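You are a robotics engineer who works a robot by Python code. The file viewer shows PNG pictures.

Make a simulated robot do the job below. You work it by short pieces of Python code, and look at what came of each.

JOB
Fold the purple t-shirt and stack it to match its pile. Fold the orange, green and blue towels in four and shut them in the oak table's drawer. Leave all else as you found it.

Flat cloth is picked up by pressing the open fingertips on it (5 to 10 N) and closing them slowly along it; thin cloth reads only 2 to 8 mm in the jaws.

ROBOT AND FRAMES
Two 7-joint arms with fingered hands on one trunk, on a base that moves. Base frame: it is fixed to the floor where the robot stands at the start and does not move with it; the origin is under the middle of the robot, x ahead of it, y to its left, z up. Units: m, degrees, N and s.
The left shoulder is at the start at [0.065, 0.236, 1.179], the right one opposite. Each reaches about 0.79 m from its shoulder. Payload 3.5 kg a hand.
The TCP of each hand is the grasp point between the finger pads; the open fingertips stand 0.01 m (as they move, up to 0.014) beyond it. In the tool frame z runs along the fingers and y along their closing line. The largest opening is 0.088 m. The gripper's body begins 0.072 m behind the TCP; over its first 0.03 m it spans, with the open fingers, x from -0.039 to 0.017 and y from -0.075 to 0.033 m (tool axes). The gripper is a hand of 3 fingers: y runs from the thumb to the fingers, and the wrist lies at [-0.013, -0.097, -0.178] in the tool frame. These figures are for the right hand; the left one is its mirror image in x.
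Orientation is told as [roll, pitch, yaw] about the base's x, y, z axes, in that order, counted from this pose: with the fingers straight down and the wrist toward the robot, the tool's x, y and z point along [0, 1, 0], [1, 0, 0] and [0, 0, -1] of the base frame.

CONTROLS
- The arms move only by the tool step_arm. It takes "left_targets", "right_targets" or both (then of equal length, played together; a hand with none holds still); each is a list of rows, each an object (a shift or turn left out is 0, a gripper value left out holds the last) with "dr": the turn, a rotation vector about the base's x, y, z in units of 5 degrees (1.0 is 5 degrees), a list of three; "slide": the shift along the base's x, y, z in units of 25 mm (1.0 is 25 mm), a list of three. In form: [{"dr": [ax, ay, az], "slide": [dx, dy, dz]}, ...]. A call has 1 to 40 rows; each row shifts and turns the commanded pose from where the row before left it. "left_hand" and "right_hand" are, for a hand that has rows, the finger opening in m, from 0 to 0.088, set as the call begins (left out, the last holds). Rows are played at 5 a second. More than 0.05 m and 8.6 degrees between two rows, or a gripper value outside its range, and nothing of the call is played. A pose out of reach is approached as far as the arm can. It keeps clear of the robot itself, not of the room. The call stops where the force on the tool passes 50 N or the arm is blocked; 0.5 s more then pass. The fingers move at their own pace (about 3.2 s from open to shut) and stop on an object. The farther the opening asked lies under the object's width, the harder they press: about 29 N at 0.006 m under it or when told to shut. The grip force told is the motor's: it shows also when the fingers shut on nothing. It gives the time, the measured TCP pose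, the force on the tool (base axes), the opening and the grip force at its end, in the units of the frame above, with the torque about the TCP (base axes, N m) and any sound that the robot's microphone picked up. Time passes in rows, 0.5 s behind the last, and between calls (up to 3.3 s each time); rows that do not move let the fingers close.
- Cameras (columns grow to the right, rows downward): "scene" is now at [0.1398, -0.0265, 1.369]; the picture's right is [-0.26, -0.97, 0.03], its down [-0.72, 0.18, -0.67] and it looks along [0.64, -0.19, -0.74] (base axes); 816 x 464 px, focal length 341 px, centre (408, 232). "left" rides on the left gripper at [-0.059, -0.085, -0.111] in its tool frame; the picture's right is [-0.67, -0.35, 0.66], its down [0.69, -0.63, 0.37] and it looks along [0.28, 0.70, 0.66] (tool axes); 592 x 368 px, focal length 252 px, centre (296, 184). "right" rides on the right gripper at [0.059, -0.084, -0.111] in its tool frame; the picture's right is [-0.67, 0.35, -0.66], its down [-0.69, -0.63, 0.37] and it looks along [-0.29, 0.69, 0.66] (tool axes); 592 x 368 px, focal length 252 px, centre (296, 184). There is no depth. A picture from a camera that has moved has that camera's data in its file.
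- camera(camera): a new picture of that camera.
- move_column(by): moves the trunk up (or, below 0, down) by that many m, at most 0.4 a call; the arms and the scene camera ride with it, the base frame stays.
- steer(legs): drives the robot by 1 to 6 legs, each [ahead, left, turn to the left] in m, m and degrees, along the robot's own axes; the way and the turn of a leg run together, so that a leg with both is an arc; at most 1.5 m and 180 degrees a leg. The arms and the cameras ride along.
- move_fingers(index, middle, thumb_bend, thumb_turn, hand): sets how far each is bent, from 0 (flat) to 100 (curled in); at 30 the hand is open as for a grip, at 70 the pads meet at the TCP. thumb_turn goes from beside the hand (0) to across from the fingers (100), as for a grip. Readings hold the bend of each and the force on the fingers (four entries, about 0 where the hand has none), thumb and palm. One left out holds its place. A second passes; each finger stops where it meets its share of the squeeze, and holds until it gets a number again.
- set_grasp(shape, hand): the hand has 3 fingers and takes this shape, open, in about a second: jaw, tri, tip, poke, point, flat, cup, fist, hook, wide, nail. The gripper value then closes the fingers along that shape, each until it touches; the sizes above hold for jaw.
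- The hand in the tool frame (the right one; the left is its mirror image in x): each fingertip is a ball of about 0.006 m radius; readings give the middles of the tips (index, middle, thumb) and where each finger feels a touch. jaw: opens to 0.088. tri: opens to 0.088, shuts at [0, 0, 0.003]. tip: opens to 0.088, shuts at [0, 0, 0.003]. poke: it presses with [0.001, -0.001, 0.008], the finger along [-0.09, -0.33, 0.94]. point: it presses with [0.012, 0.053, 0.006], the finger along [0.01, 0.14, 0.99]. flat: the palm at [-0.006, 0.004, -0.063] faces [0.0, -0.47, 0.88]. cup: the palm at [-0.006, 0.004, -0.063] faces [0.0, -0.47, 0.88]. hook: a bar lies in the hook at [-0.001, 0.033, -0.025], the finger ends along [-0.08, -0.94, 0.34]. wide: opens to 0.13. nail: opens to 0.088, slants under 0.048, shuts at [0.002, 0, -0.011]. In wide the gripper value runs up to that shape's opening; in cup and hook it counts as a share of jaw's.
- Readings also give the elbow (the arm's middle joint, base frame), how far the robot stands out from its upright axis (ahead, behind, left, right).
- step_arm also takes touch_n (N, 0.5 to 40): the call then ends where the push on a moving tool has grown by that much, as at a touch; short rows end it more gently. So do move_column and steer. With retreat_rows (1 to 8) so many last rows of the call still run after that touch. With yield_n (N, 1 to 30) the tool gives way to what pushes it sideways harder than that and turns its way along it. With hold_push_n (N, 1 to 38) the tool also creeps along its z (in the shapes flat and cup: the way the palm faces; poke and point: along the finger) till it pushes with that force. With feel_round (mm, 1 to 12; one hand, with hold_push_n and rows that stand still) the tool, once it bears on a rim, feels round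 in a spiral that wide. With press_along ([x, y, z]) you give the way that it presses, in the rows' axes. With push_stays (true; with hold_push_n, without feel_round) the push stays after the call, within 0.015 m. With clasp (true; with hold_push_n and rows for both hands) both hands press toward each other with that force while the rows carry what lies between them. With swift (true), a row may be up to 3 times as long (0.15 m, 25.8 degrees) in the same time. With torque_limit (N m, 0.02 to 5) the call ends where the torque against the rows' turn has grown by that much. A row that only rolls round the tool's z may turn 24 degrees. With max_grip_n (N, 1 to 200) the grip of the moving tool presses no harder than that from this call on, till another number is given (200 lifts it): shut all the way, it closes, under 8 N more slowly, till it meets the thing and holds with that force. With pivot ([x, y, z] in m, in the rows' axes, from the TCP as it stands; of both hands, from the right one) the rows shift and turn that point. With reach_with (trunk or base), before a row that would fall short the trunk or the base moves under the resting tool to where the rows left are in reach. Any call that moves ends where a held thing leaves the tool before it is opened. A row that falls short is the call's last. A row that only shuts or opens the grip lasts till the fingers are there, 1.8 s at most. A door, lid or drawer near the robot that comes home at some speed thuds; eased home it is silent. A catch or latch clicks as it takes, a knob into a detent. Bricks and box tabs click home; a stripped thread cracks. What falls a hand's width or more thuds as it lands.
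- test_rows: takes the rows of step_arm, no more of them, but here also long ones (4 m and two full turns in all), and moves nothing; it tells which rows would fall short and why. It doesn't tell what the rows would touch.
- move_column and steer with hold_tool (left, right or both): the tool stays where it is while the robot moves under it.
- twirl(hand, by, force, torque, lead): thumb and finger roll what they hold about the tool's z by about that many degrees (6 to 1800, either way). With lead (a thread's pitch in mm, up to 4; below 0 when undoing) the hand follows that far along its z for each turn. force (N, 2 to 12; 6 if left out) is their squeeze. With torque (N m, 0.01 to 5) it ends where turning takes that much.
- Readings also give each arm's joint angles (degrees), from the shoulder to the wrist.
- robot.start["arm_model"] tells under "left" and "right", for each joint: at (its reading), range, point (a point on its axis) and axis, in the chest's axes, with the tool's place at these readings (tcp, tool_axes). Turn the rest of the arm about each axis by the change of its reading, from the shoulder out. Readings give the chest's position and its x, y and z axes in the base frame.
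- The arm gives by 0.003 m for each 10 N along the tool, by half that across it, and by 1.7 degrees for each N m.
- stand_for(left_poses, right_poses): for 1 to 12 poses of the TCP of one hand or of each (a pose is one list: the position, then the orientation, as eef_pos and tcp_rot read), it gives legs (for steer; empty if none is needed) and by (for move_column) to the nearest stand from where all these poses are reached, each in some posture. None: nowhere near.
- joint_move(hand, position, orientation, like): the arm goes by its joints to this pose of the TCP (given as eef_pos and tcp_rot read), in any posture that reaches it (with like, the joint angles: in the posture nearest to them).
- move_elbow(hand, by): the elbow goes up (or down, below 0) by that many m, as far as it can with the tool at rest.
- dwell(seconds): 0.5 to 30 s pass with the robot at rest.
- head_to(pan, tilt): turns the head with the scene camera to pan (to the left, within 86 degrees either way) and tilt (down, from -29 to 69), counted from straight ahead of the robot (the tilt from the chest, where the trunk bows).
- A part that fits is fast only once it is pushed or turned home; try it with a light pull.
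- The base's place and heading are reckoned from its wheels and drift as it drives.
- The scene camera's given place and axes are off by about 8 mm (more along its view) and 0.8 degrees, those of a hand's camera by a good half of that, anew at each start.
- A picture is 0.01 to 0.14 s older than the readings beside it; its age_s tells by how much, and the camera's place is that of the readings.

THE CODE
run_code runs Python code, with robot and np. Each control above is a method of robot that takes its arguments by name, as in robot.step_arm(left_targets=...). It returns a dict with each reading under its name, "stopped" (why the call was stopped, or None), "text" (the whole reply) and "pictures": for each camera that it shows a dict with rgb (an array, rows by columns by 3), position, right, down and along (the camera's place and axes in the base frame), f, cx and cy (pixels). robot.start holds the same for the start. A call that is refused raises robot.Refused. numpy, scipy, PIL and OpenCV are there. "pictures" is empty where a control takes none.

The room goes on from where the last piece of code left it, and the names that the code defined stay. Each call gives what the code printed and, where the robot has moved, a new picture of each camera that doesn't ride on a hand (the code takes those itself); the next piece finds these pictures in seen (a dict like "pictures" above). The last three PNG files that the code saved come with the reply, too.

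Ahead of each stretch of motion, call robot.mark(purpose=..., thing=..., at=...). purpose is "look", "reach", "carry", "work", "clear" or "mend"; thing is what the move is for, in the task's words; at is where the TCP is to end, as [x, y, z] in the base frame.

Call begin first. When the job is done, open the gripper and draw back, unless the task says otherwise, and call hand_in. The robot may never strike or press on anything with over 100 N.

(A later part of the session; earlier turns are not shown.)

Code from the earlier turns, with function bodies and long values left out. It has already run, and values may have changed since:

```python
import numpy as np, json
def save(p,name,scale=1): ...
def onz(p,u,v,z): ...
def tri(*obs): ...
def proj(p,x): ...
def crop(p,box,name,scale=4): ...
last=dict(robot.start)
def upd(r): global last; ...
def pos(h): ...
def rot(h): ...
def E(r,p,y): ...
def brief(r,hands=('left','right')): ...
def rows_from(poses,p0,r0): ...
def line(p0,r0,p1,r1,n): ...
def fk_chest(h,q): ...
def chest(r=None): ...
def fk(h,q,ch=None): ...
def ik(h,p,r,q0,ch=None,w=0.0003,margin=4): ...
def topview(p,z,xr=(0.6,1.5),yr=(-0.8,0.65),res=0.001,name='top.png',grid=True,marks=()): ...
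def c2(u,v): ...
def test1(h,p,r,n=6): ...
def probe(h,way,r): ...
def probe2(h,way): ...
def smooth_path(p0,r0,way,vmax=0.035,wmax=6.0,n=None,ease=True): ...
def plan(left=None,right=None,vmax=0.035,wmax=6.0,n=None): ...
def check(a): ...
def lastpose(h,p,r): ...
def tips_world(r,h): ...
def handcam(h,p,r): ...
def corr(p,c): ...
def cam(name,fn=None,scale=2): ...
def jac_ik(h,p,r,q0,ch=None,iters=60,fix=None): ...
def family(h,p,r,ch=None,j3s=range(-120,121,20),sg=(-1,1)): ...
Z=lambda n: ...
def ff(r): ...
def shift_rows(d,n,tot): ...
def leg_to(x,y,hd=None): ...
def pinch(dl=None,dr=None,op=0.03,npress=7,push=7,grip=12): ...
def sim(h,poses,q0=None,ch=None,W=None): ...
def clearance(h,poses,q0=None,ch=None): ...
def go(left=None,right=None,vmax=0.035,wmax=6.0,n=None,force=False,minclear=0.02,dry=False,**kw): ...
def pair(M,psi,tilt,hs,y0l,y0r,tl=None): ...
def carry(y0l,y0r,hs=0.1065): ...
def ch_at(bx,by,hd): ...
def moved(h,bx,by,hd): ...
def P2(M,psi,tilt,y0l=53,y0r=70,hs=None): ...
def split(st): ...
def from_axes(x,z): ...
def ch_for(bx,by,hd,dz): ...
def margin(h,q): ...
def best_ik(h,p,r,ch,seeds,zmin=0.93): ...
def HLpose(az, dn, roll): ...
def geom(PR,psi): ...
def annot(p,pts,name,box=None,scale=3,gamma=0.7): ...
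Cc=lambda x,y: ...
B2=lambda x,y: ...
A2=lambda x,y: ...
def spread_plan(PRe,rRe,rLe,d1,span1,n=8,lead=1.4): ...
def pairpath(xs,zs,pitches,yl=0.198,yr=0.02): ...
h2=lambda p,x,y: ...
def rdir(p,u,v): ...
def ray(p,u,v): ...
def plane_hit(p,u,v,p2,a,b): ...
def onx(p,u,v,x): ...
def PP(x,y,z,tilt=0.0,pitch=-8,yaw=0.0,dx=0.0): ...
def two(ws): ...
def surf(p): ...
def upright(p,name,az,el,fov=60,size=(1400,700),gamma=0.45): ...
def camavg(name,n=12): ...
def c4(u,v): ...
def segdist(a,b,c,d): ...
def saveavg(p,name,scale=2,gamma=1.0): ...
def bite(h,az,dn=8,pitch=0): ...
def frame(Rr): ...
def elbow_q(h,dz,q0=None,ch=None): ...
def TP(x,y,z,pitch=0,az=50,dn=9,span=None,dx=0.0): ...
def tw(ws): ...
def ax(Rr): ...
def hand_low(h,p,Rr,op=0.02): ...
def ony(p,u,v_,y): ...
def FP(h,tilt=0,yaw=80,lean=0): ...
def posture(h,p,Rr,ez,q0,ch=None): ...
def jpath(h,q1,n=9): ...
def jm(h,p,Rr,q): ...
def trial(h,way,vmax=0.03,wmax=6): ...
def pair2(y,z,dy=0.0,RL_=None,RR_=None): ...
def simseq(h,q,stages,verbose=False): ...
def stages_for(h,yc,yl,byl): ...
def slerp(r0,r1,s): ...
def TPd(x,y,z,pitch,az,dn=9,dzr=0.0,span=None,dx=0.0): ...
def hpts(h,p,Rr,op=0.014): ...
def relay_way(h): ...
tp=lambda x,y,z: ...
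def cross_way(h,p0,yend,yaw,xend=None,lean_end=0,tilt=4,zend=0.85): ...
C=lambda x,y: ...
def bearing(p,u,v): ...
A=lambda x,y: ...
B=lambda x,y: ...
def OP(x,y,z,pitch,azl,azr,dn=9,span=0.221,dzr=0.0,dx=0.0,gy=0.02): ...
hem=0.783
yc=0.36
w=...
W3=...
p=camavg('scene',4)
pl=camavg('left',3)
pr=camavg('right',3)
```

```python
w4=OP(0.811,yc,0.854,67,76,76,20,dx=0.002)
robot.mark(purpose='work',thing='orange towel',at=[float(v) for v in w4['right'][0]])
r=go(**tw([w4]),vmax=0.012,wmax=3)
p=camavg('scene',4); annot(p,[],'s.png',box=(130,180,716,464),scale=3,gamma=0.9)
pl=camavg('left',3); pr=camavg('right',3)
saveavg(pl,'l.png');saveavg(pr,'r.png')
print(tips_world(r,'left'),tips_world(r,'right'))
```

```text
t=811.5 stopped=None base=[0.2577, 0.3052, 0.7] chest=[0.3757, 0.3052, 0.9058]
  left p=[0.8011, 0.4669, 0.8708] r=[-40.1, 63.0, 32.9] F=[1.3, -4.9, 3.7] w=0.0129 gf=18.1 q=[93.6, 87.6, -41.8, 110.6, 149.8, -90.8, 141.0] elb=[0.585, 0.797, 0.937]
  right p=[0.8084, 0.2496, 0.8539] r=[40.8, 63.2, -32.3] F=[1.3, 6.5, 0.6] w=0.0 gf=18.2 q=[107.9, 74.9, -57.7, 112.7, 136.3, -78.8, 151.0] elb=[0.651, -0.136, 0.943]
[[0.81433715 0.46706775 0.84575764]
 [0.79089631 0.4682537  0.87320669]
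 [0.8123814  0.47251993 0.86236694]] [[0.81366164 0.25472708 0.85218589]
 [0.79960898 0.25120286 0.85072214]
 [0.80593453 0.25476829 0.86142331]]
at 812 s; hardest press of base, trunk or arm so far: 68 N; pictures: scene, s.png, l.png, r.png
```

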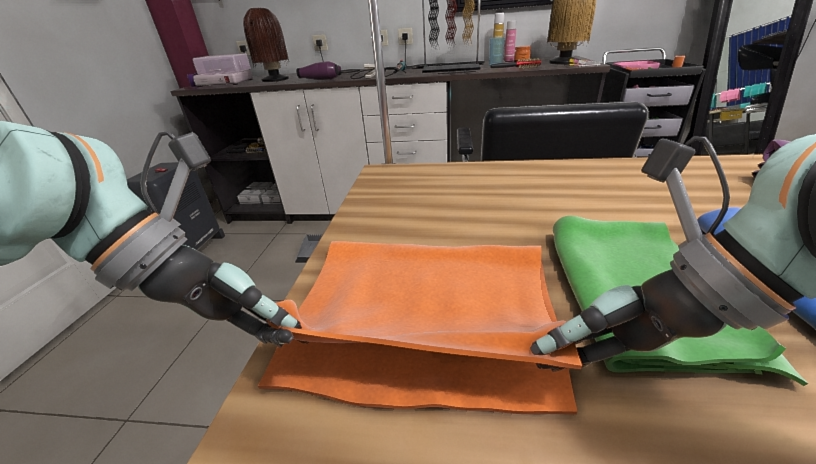

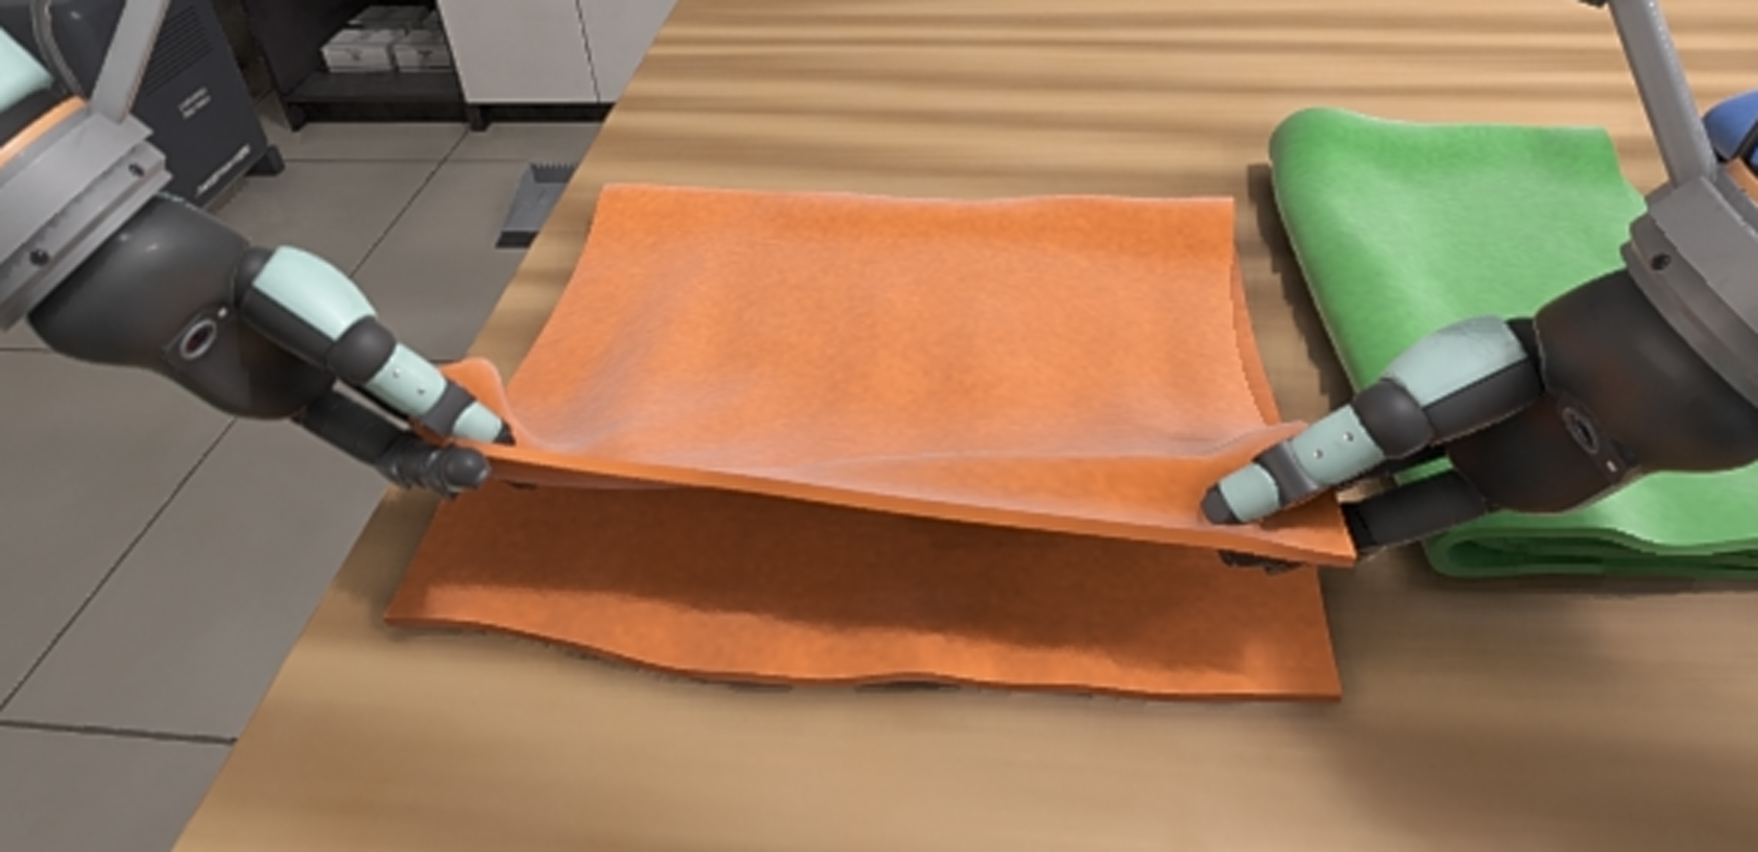

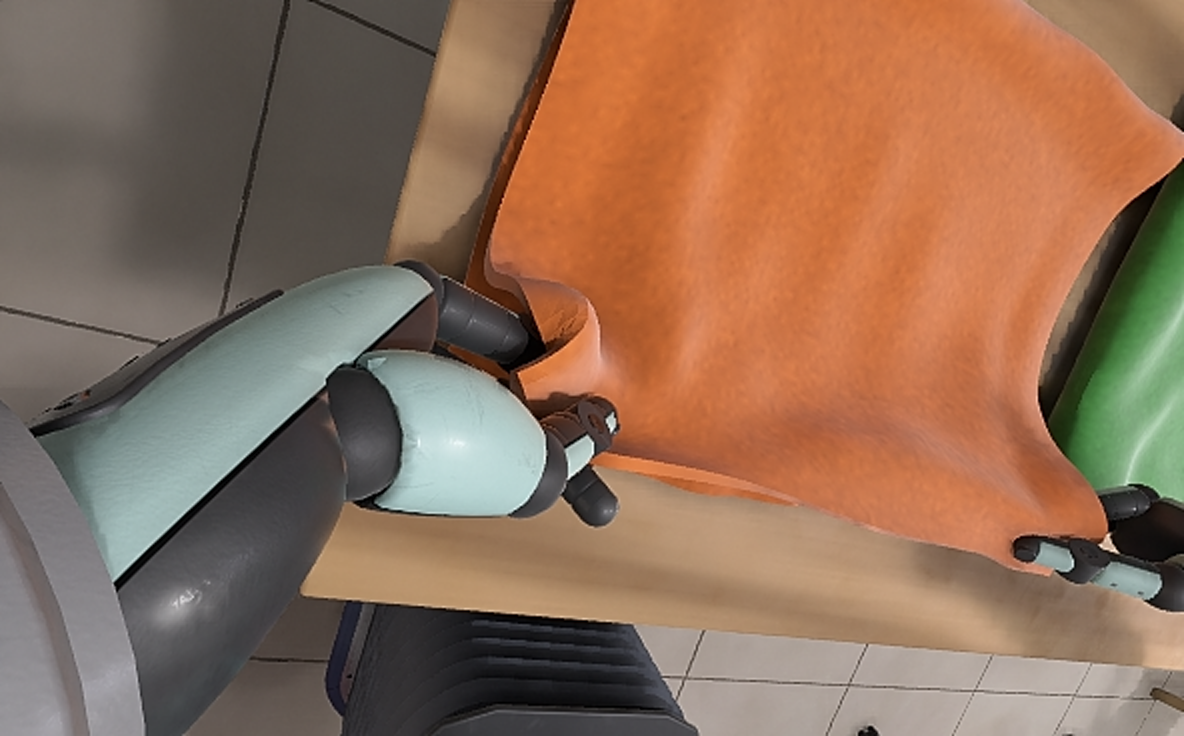

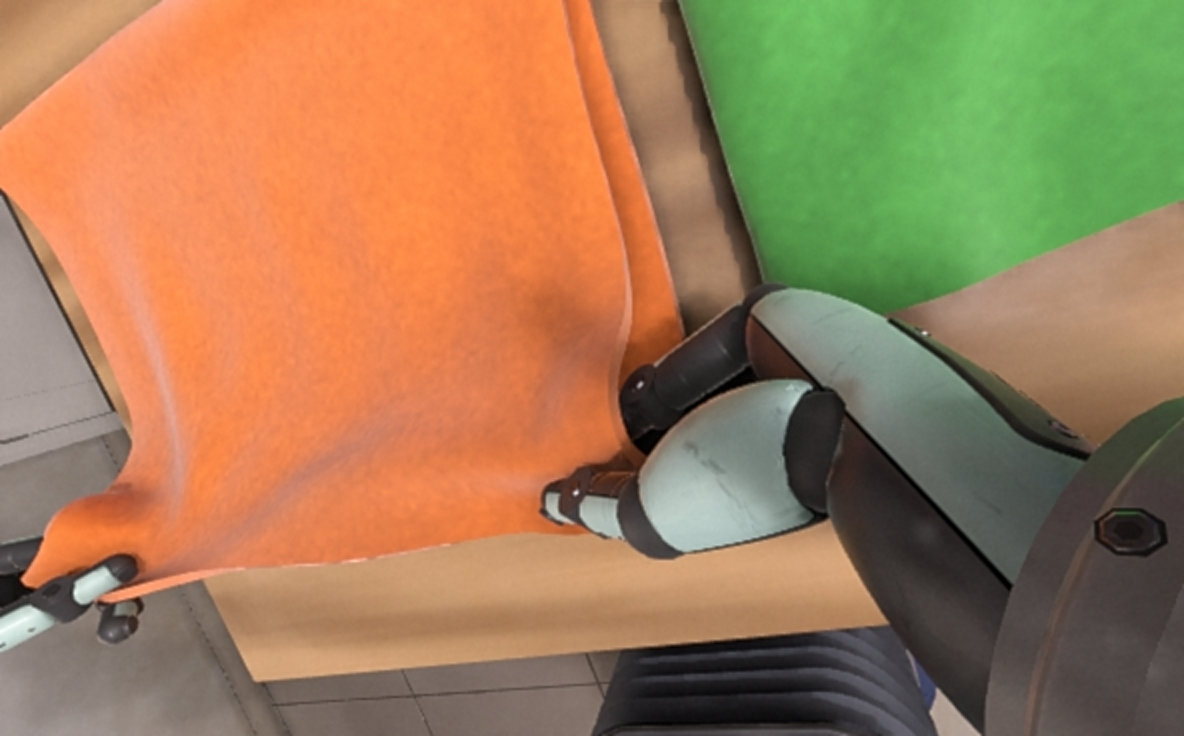

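```python
pL,pR=pos('left'),pos('right')
wl=[(pL+[0,0.0,-0.012],rot('left'))];wr=[(pR+[0,0,-0.001],rot('right'))]
Rl2=bite('left',76,20,58);Rr2=bite('right',76,20,58)
endL=pL+np.array([0.0,0.10,0.0]);endR=pR+np.array([-0.004,-0.062,0.026])
rowsL=rows_from(smooth_path(pL,rot('left'),wl,0.01,3,7),pL,rot('left'))+rows_from(smooth_path(*wl[0],[(endL,Rl2)],0.01,3,12),*wl[0])
rowsR=rows_from(smooth_path(pR,rot('right'),wr,0.01,3,7),pR,rot('right'))+rows_from(smooth_path(*wr[0],[(endR,Rr2)],0.01,3,12),*wr[0])
print(robot.test_rows(left_targets=rowsL,right_targets=rowsR)['text'][:300])
robot.mark(purpose='clear',thing='orange towel',at=[float(v) for v in endR])
r=upd(robot.step_arm(left_targets=rowsL,right_targets=rowsR,left_hand=0.04,right_hand=0.034));brief(r)
p=camavg('scene',4); annot(p,[],'s.png',box=(130,180,716,464),scale=3,gamma=0.9)
pl=camavg('left',3); pr=camavg('right',3)
saveavg(pl,'l.png');saveavg(pr,'r.png')
```

```text
every row is in reach
left fingertips at the last pose, as now bent (base frame): [[0.819, 0.568, 0.847], [0.791, 0.57, 0.872], [0.814, 0.574, 0.864]]
right fingertips at the last pose, as now bent (base frame): [[0.811, 0.192, 0.878], [0.798, 0.188, 0.875], [0.801, 0.192, 0.886]]
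t=816.7 stopped=None base=[0.2577, 0.3052, 0.7] chest=[0.3755, 0.3053, 0.9058]
  left p=[0.8013, 0.5679, 0.8711] r=[-48.8, 55.6, 25.2] F=[1.3, -1.6, 2.4] w=0.0396 gf=0.0 q=[78.6, 104.9, -36.0, 106.6, 157.8, -84.3, 112.5] elb=[0.506, 0.823, 0.969]
  right p=[0.8047, 0.1872, 0.8792] r=[48.9, 55.6, -25.1] F=[2.7, 4.2, -1.4] w=0.0337 gf=0.0 q=[103.9, 87.6, -51.8, 116.7, 138.9, -77.6, 140.4] elb=[0.598, -0.177, 0.956]
at 817 s; hardest press of base, trunk or arm so far: 68 N; pictures: scene, s.png, l.png, r.png
```

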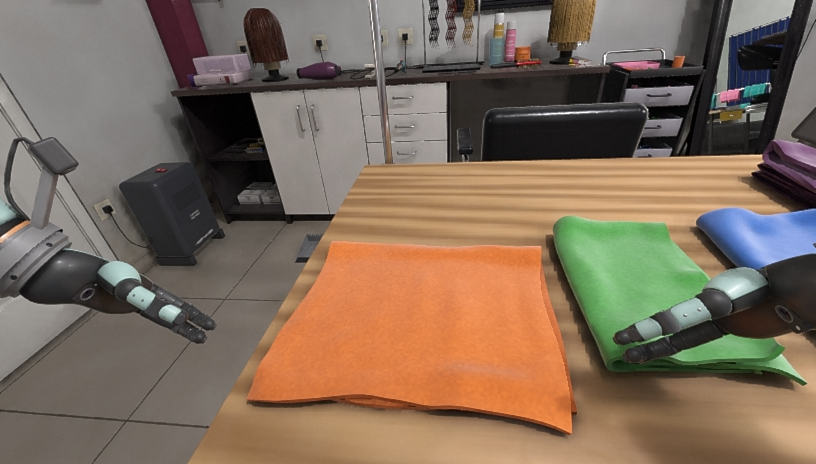

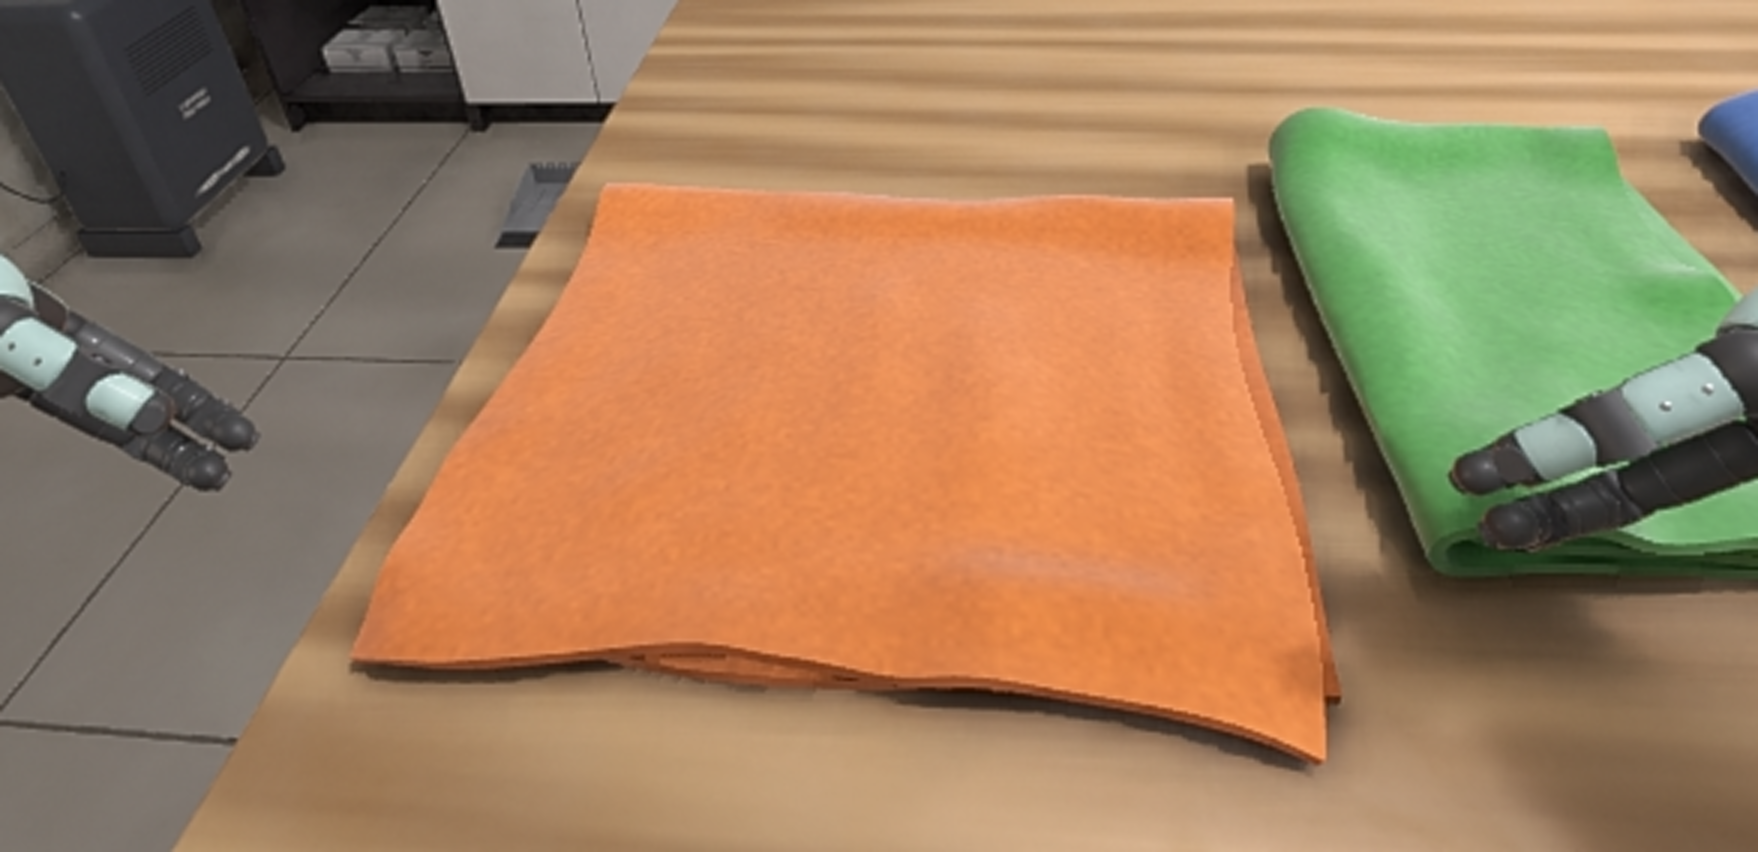

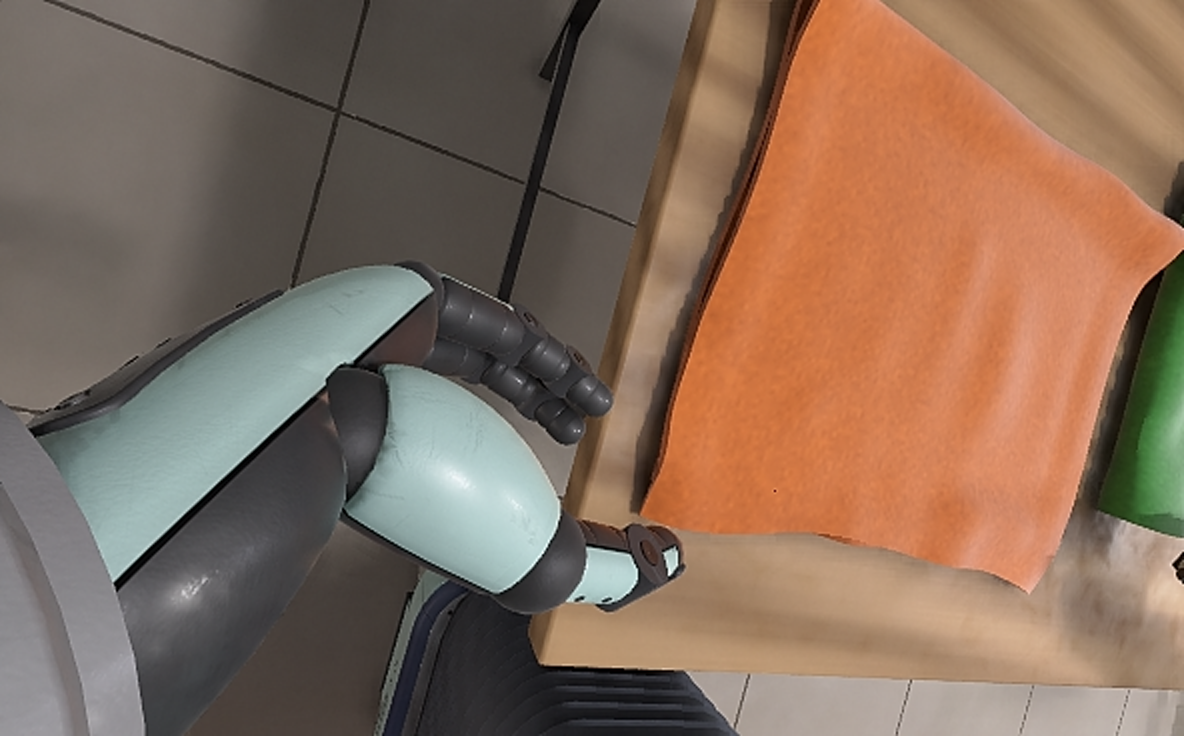

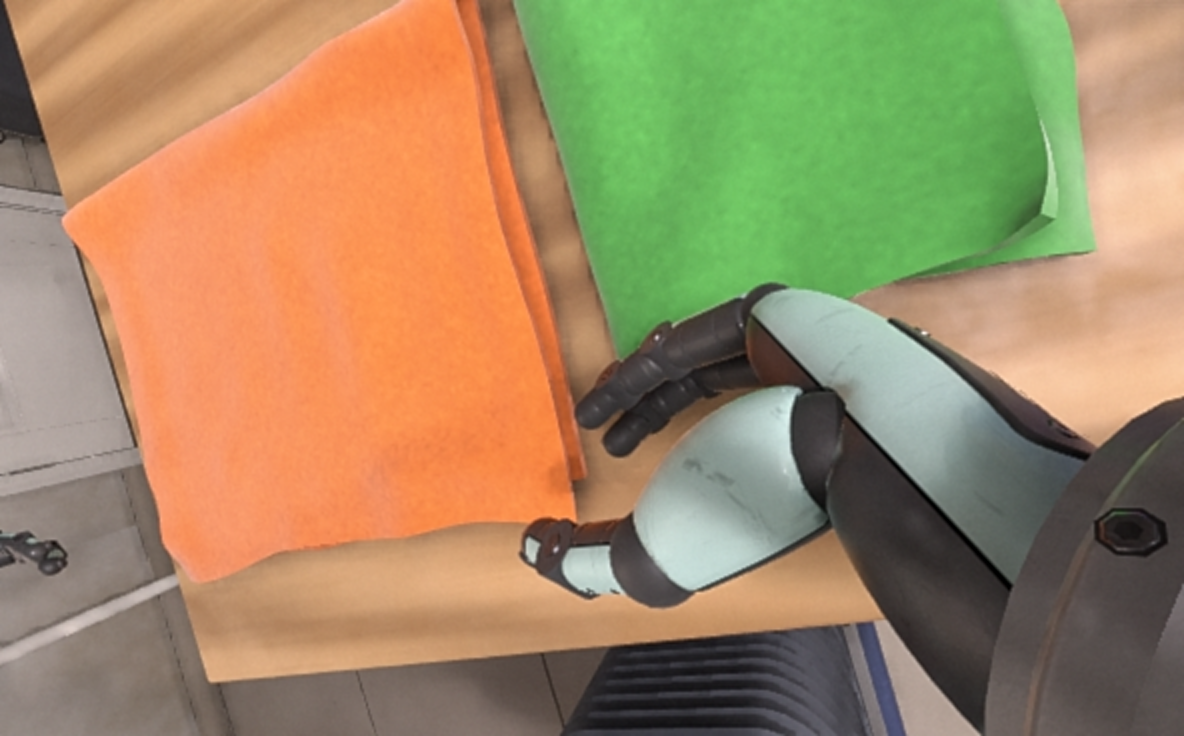

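```python
s3=lambda x,y:(p,130+x/3,180+y/3)
print('near L top',tri(s3(352,662),h2(pl,644,513),h2(pr,200,583)))
print('near R top',tri(s3(1325,762),h2(pl,1029,593)))
print('near R low',tri(s3(1340,698),h2(pr,585,479)))
print('far L',tri(s3(603,186),h2(pr,64,219)))
print('far R',onz(*s3(1232,200),0.82))
topview(p,0.81,(0.68,1.15),(0.0,0.6),0.0006,'top.png')
annot(pl,[],'l.png',box=(290,0,480,300),scale=4,gamma=0.9)
```

```text
near L top (array([0.77  , 0.5142, 0.8025]), [0.0019, 0.0015, 0.0026])
near R top (array([0.768 , 0.2294, 0.8044]), [0.0002, 0.0002])
near R low (array([0.786 , 0.2205, 0.805 ]), [0.0004, 0.0004])
far L (array([1.0174, 0.5136, 0.8186]), [0.0008, 0.0008])
far R [1.01446834 0.20971401 0.82      ]
at 817 s; hardest press of base, trunk or arm so far: 68 N; pictures: top.png, l.png
```

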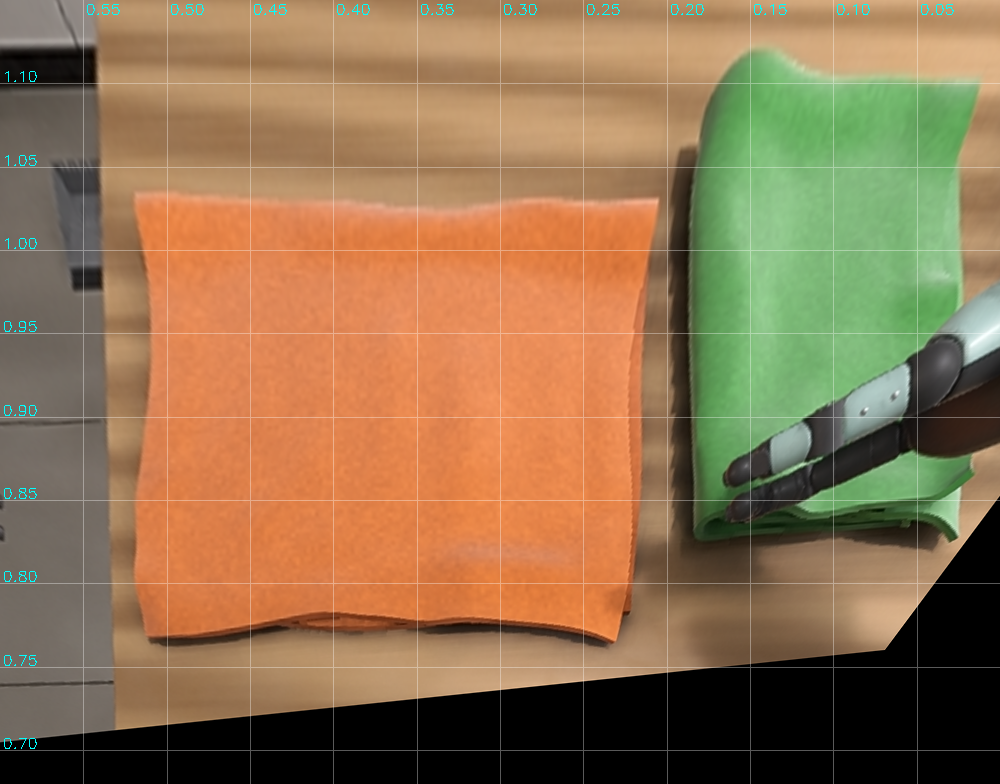

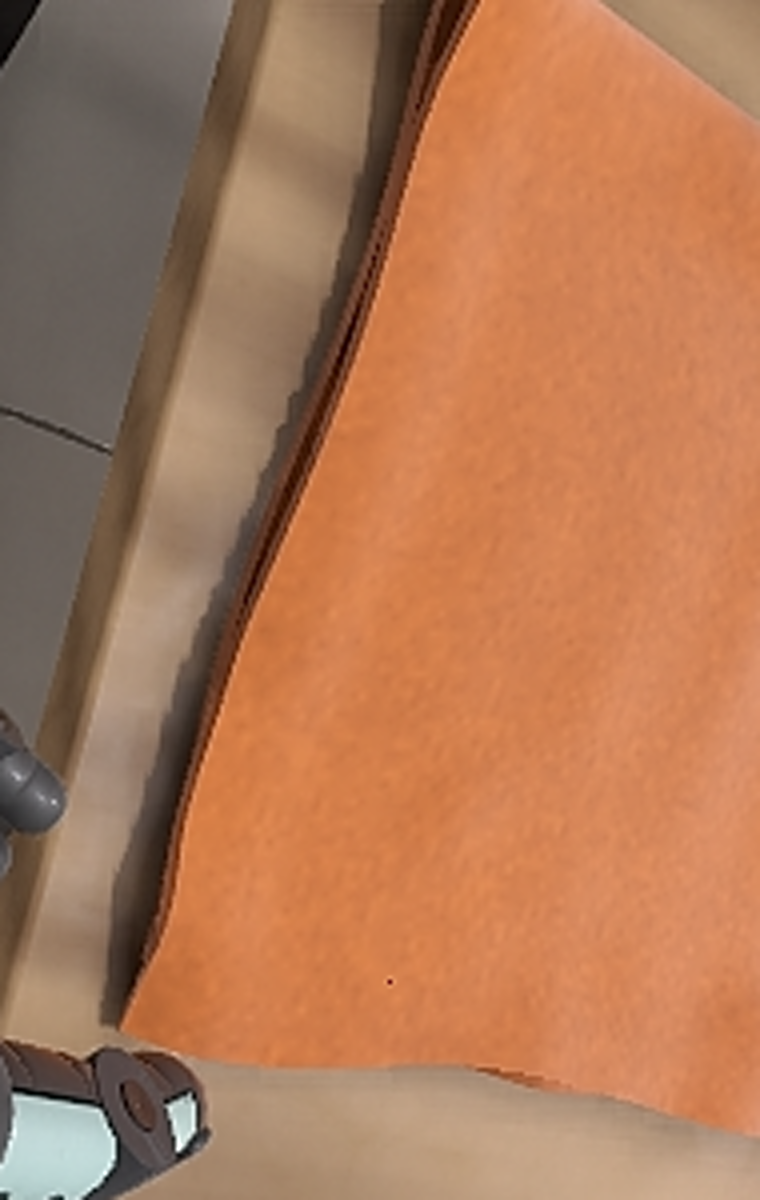

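```python
RL=FP('left',12,80);RR=E(6,0,0)*FP('right',3,20)
PL=np.array([0.995,0.503,0.815]);PR=np.array([0.832,0.487,0.815])
aL=PL+[0,0,0.06];aR=PR+[0,0,0.06]
qL,eL,err=posture('left',aL,RL,0.98,[125,67,-84,55,158,-86,-46]);print(qL.round(0),eL.round(3),err)
print(jpath('left',qL))
wayR=[(np.array([0.81,0.27,0.91]),slerp(rot('right'),RR,0.45)),(np.array([0.825,0.42,0.89]),slerp(rot('right'),RR,0.9)),(aR,RR),(PR,RR)]
go(right=wayR,dry=True)
print(trial('right',wayR))
```

```text
[124.  63. -76.  58. 150. -85. -36.] [0.688 0.688 0.981] 9.191062626669793e-05
[(array([0.79901096, 0.57015658, 0.87390522]), array([0.50882472, 0.8259804 , 0.96800273]), array([0.76910183, 0.71352391, 1.0142346 ])), (array([0.82021654, 0.56978281, 0.8743655 ]), array([0.53267273, 0.82191584, 0.95432378]), array([0.79537557, 0.71936601, 1.00908427])), (array([0.84191795, 0.56674533, 0.87126689]), array([0.5581561 , 0.81355603, 0.94480534]), array([0.82259649, 0.71848255, 1.00447314])), (array([0.86461022, 0.56090917, 0.8661079 ]), array([0.58424516, 0.8010625 , 0.93980804]), array([0.84991729, 0.71100476, 1.00174225])), (array([0.88856696, 0.5525242 , 0.86065428]), array([0.60988219, 0.78468455, 0.93949164]), array([0.87635158, 0.69744796, 1.00203595])), (array([0.91386527, 0.54207538, 0.85683369]), array([0.63402526, 0.76475045, 0.943813  ]), array([0.90087761, 0.67861956, 1.00625718])), (array([0.94036814, 0.53010006, 0.85665022]), array([0.65569024, 0.74165641, 0.95253272]), array([0.92251694, 0.6555072 , 1.01506145])), (array([0.96765462, 0.51701536, 0.8620883 ]), array([0.67398931, 0.71585337, 0.96523005]), array([0.94037602, 0.62916201, 1.02887576])), (array([0.9949169 , 0.502997  , 0.87497859]), array([0.68816439, 0.6878326 , 0.98132491]), array([0.95364781, 0.60059151, 1.04792528]))]
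clear right 0.079 (21, np.float64(0.0)) end q [125.  21. -68.  88.  87. -99. 107.] elbow [0.733 0.139 0.943] maxerr 0.0003
rows 22 ok True
every row is in reach
at 817 s; hardest press of base, trunk or arm so far: 68 N; pictures: scene
```

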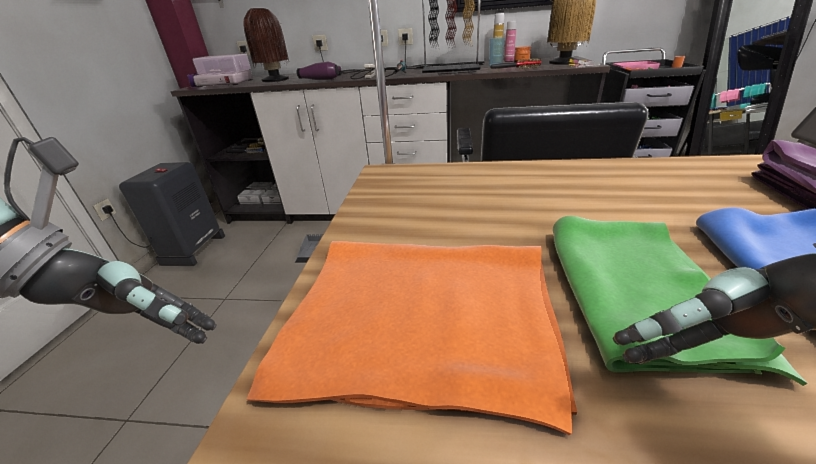

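```python
cl=cross_way('left',PL+[0,-0.019,0],0.245,80,tilt=12)
RRend=E(70,0,0)*FP('right',0,-6)
def right_arc(p0,r0,yend,xend,zend=0.862):
    S=[(0.07,0.853,0.02),(0.28,0.90,0.2),(0.55,0.912,0.5),(0.82,0.89,0.82),(1.0,zend,1.0)]
    return [(np.array([p0[0]+(xend-p0[0])*s,p0[1]+(yend-p0[1])*s,z]),slerp(r0,RRend,k)) for s,z,k in S]
cr=right_arc(PR+[0.01,0,0],RR,0.262,0.835)
print(simseq('left',qL,[(None,aL,RL,[(PL,RL)]),(None,PL,RL,cl)]))
print(simseq('right',np.array(last['right_joint angles']),[(None,pos('right'),rot('right'),wayR),(None,PR,RR,cr)]))
print(trial('right',wayR+cr,0.04,8))
for w in cr[-2:]: print(hpts('right',*w,op=0.0).round(3)[[2,3,6,7,0,1,4,5,9,10,11]])
```

```text
[(np.float64(0.893), 15, np.float64(0.0002), array([118.,  64., -76.,  64., 146., -77., -41.]), array([0.687, 0.701, 0.955])), (np.float64(0.117), 17, np.float64(0.0003), array([131.,  29., -82.,  44., 139., -70., -25.]), array([0.728, 0.516, 0.981]))]
[(np.float64(0.079), 26, np.float64(0.0002), array([125.,  21., -68.,  88.,  87., -99., 107.]), array([0.733, 0.139, 0.943])), (np.float64(-0.017), 15, np.float64(0.0), array([ 72.,  68., -28., 129.,  72., -52., 125.]), array([ 0.625, -0.152,  0.823]))]
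every row is in reach
[[0.87  0.221 0.893]
 [0.871 0.196 0.909]
 [0.872 0.25  0.941]
 [0.873 0.225 0.957]
 [0.763 0.22  0.897]
 [0.763 0.194 0.913]
 [0.764 0.249 0.945]
 [0.765 0.224 0.96 ]
 [0.871 0.269 0.891]
 [0.873 0.243 0.906]
 [0.873 0.258 0.93 ]]
[[0.864 0.18  0.847]
 [0.864 0.152 0.857]
 [0.87  0.199 0.899]
 [0.87  0.171 0.91 ]
 [0.756 0.184 0.858]
 [0.756 0.156 0.868]
 [0.762 0.203 0.91 ]
 [0.762 0.175 0.92 ]
 [0.867 0.227 0.854]
 [0.868 0.199 0.864]
 [0.871 0.208 0.89 ]]
at 817 s; hardest press of base, trunk or arm so far: 68 N; pictures: scene
```

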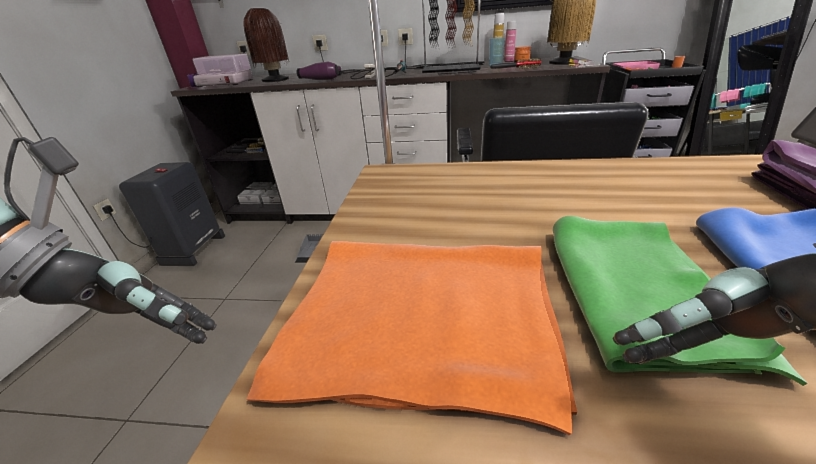

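```python
for ez in (1.0,1.03,1.06):
    qR,eR,err=posture('right',aR+[0,0,0.015],RR,ez,[125,21,-68,88,87,-99,107]);print(ez,qR.round(0),eR.round(3),round(err,4))
    for x in simseq('right',qR,[(None,aR+[0,0,0.015],RR,[(PR,RR)]),(None,PR,RR,cr)]): print('   ',x)
    print('   jm',[ (a.round(3).tolist()) for a,b,c in jpath('right',qR,6)])
```

```text
1.0 [ 135.   23.  -67.   82.   97. -100.  104.] [0.72  0.143 0.999] 0.0
    (np.float64(0.094), 36, np.float64(0.0002), array([128.,  22., -72.,  88.,  88., -95., 107.]), array([0.731, 0.138, 0.958]))
    (np.float64(0.007), 15, np.float64(0.0003), array([ 77.,  73., -35., 129.,  69., -46., 128.]), array([ 0.623, -0.16 ,  0.851]))
   jm [[0.803, 0.19, 0.883], [0.829, 0.24, 0.883], [0.846, 0.298, 0.883], [0.852, 0.361, 0.884], [0.848, 0.425, 0.886], [0.832, 0.487, 0.89]]
1.03 [142.  25. -76.  83. 101. -91. 102.] [0.71  0.139 1.03 ] 0.0
    (np.float64(0.128), 30, np.float64(0.0002), array([135.,  24., -81.,  88.,  91., -86., 108.]), array([0.723, 0.137, 0.993]))
    (np.float64(0.057), 14, np.float64(0.0003), array([ 90.,  81., -52., 130.,  61., -35., 136.]), array([ 0.62 , -0.168,  0.904]))
   jm [[0.803, 0.19, 0.883], [0.828, 0.242, 0.885], [0.843, 0.303, 0.885], [0.847, 0.366, 0.885], [0.844, 0.429, 0.886], [0.832, 0.487, 0.89]]
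1.06 [148.  26. -85.  83. 104. -82. 101.] [0.695 0.14  1.059] 0.0
    (np.float64(0.128), 23, np.float64(0.0002), array([142.,  25., -90.,  88.,  94., -77., 107.]), array([0.71 , 0.141, 1.027]))
    (np.float64(0.066), 14, np.float64(0.0003), array([102.,  84., -67., 130.,  53., -29., 144.]), array([ 0.617, -0.166,  0.937]))
   jm [[0.803, 0.19, 0.883], [0.826, 0.246, 0.886], [0.839, 0.309, 0.887], [0.842, 0.374, 0.886], [0.838, 0.433, 0.886], [0.832, 0.487, 0.89]]
at 817 s; hardest press of base, trunk or arm so far: 68 N; pictures: none, as the robot has not moved
```

```python
robot.mark(purpose='reach',thing='orange towel',at=[float(v) for v in PL])
jm('left',aL,RL,qL)
aR2=aR+[0,0,0.01]
qR,eR,err=posture('right',aR2,RR,1.04,[125,21,-68,88,87,-99,107])
robot.mark(purpose='reach',thing='orange towel',at=[float(v) for v in PR])
jm('right',aR2,RR,qR)
r=go(left=[(PL+[0,0,0.022],RL)],right=[(PR+[0,0,0.02],RR)],vmax=0.012,right_hand=0.058,left_hand=0.038)
p=camavg('scene',3); annot(p,list(tips_world(r,'left'))+list(tips_world(r,'right')),'s.png',box=(130,180,716,464),scale=3,gamma=0.9)
pl=camavg('left',3); pr=camavg('right',3)
dn=lambda t:[np.array([a[0],a[1],0.81]) for a in t]
annot(pl,dn(tips_world(r,'left')),'l.png',scale=2,gamma=1);annot(pr,dn(tips_world(r,'right')),'r.png',scale=2,gamma=1)
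print(tips_world(r,'left').round(3),tips_world(r,'right').round(3))
```

```text
t=819.2 stopped=None base=[0.2577, 0.3052, 0.7] chest=[0.3762, 0.3048, 0.9058]
  left p=[0.9948, 0.5025, 0.8748] r=[11.9, -2.0, -80.2] F=[-2.0, 0.6, 0.6] w=0.0396 gf=0.1 q=[122.2, 63.2, -70.9, 59.5, 147.6, -87.6, -34.1] elb=[0.685, 0.689, 0.976]
t=821.3 stopped=None base=[0.2577, 0.3052, 0.7] chest=[0.3758, 0.306, 0.9069]
  right p=[0.8321, 0.4867, 0.8847] r=[4.5, -4.8, 19.5] F=[1.7, -0.1, 0.7] w=0.0337 gf=0.1 q=[143.4, 25.0, -79.3, 82.9, 101.4, -88.0, 102.7] elb=[0.701, 0.138, 1.04]
t=823.5 stopped=None base=[0.2577, 0.3052, 0.7] chest=[0.3758, 0.3061, 0.907]
  left p=[0.9954, 0.502, 0.8378] r=[11.8, -2.1, -80.1] F=[-1.7, -1.7, -0.7] w=0.0381 gf=0.1 q=[117.3, 63.8, -70.0, 63.1, 144.3, -82.3, -36.3] elb=[0.684, 0.697, 0.959]
  right p=[0.8324, 0.4876, 0.8351] r=[4.6, -4.8, 20.0] F=[0.9, 1.2, 1.1] w=0.0577 gf=0.0 q=[138.8, 24.3, -81.8, 86.7, 94.7, -84.8, 105.8] elb=[0.712, 0.136, 1.016]
[[0.995 0.476 0.834]
 [1.009 0.479 0.836]
 [0.992 0.528 0.834]] [[0.864 0.505 0.834]
 [0.868 0.491 0.835]
 [0.799 0.476 0.83 ]]
at 824 s; hardest press of base, trunk or arm so far: 68 N; pictures: scene, s.png, l.png, r.png
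```

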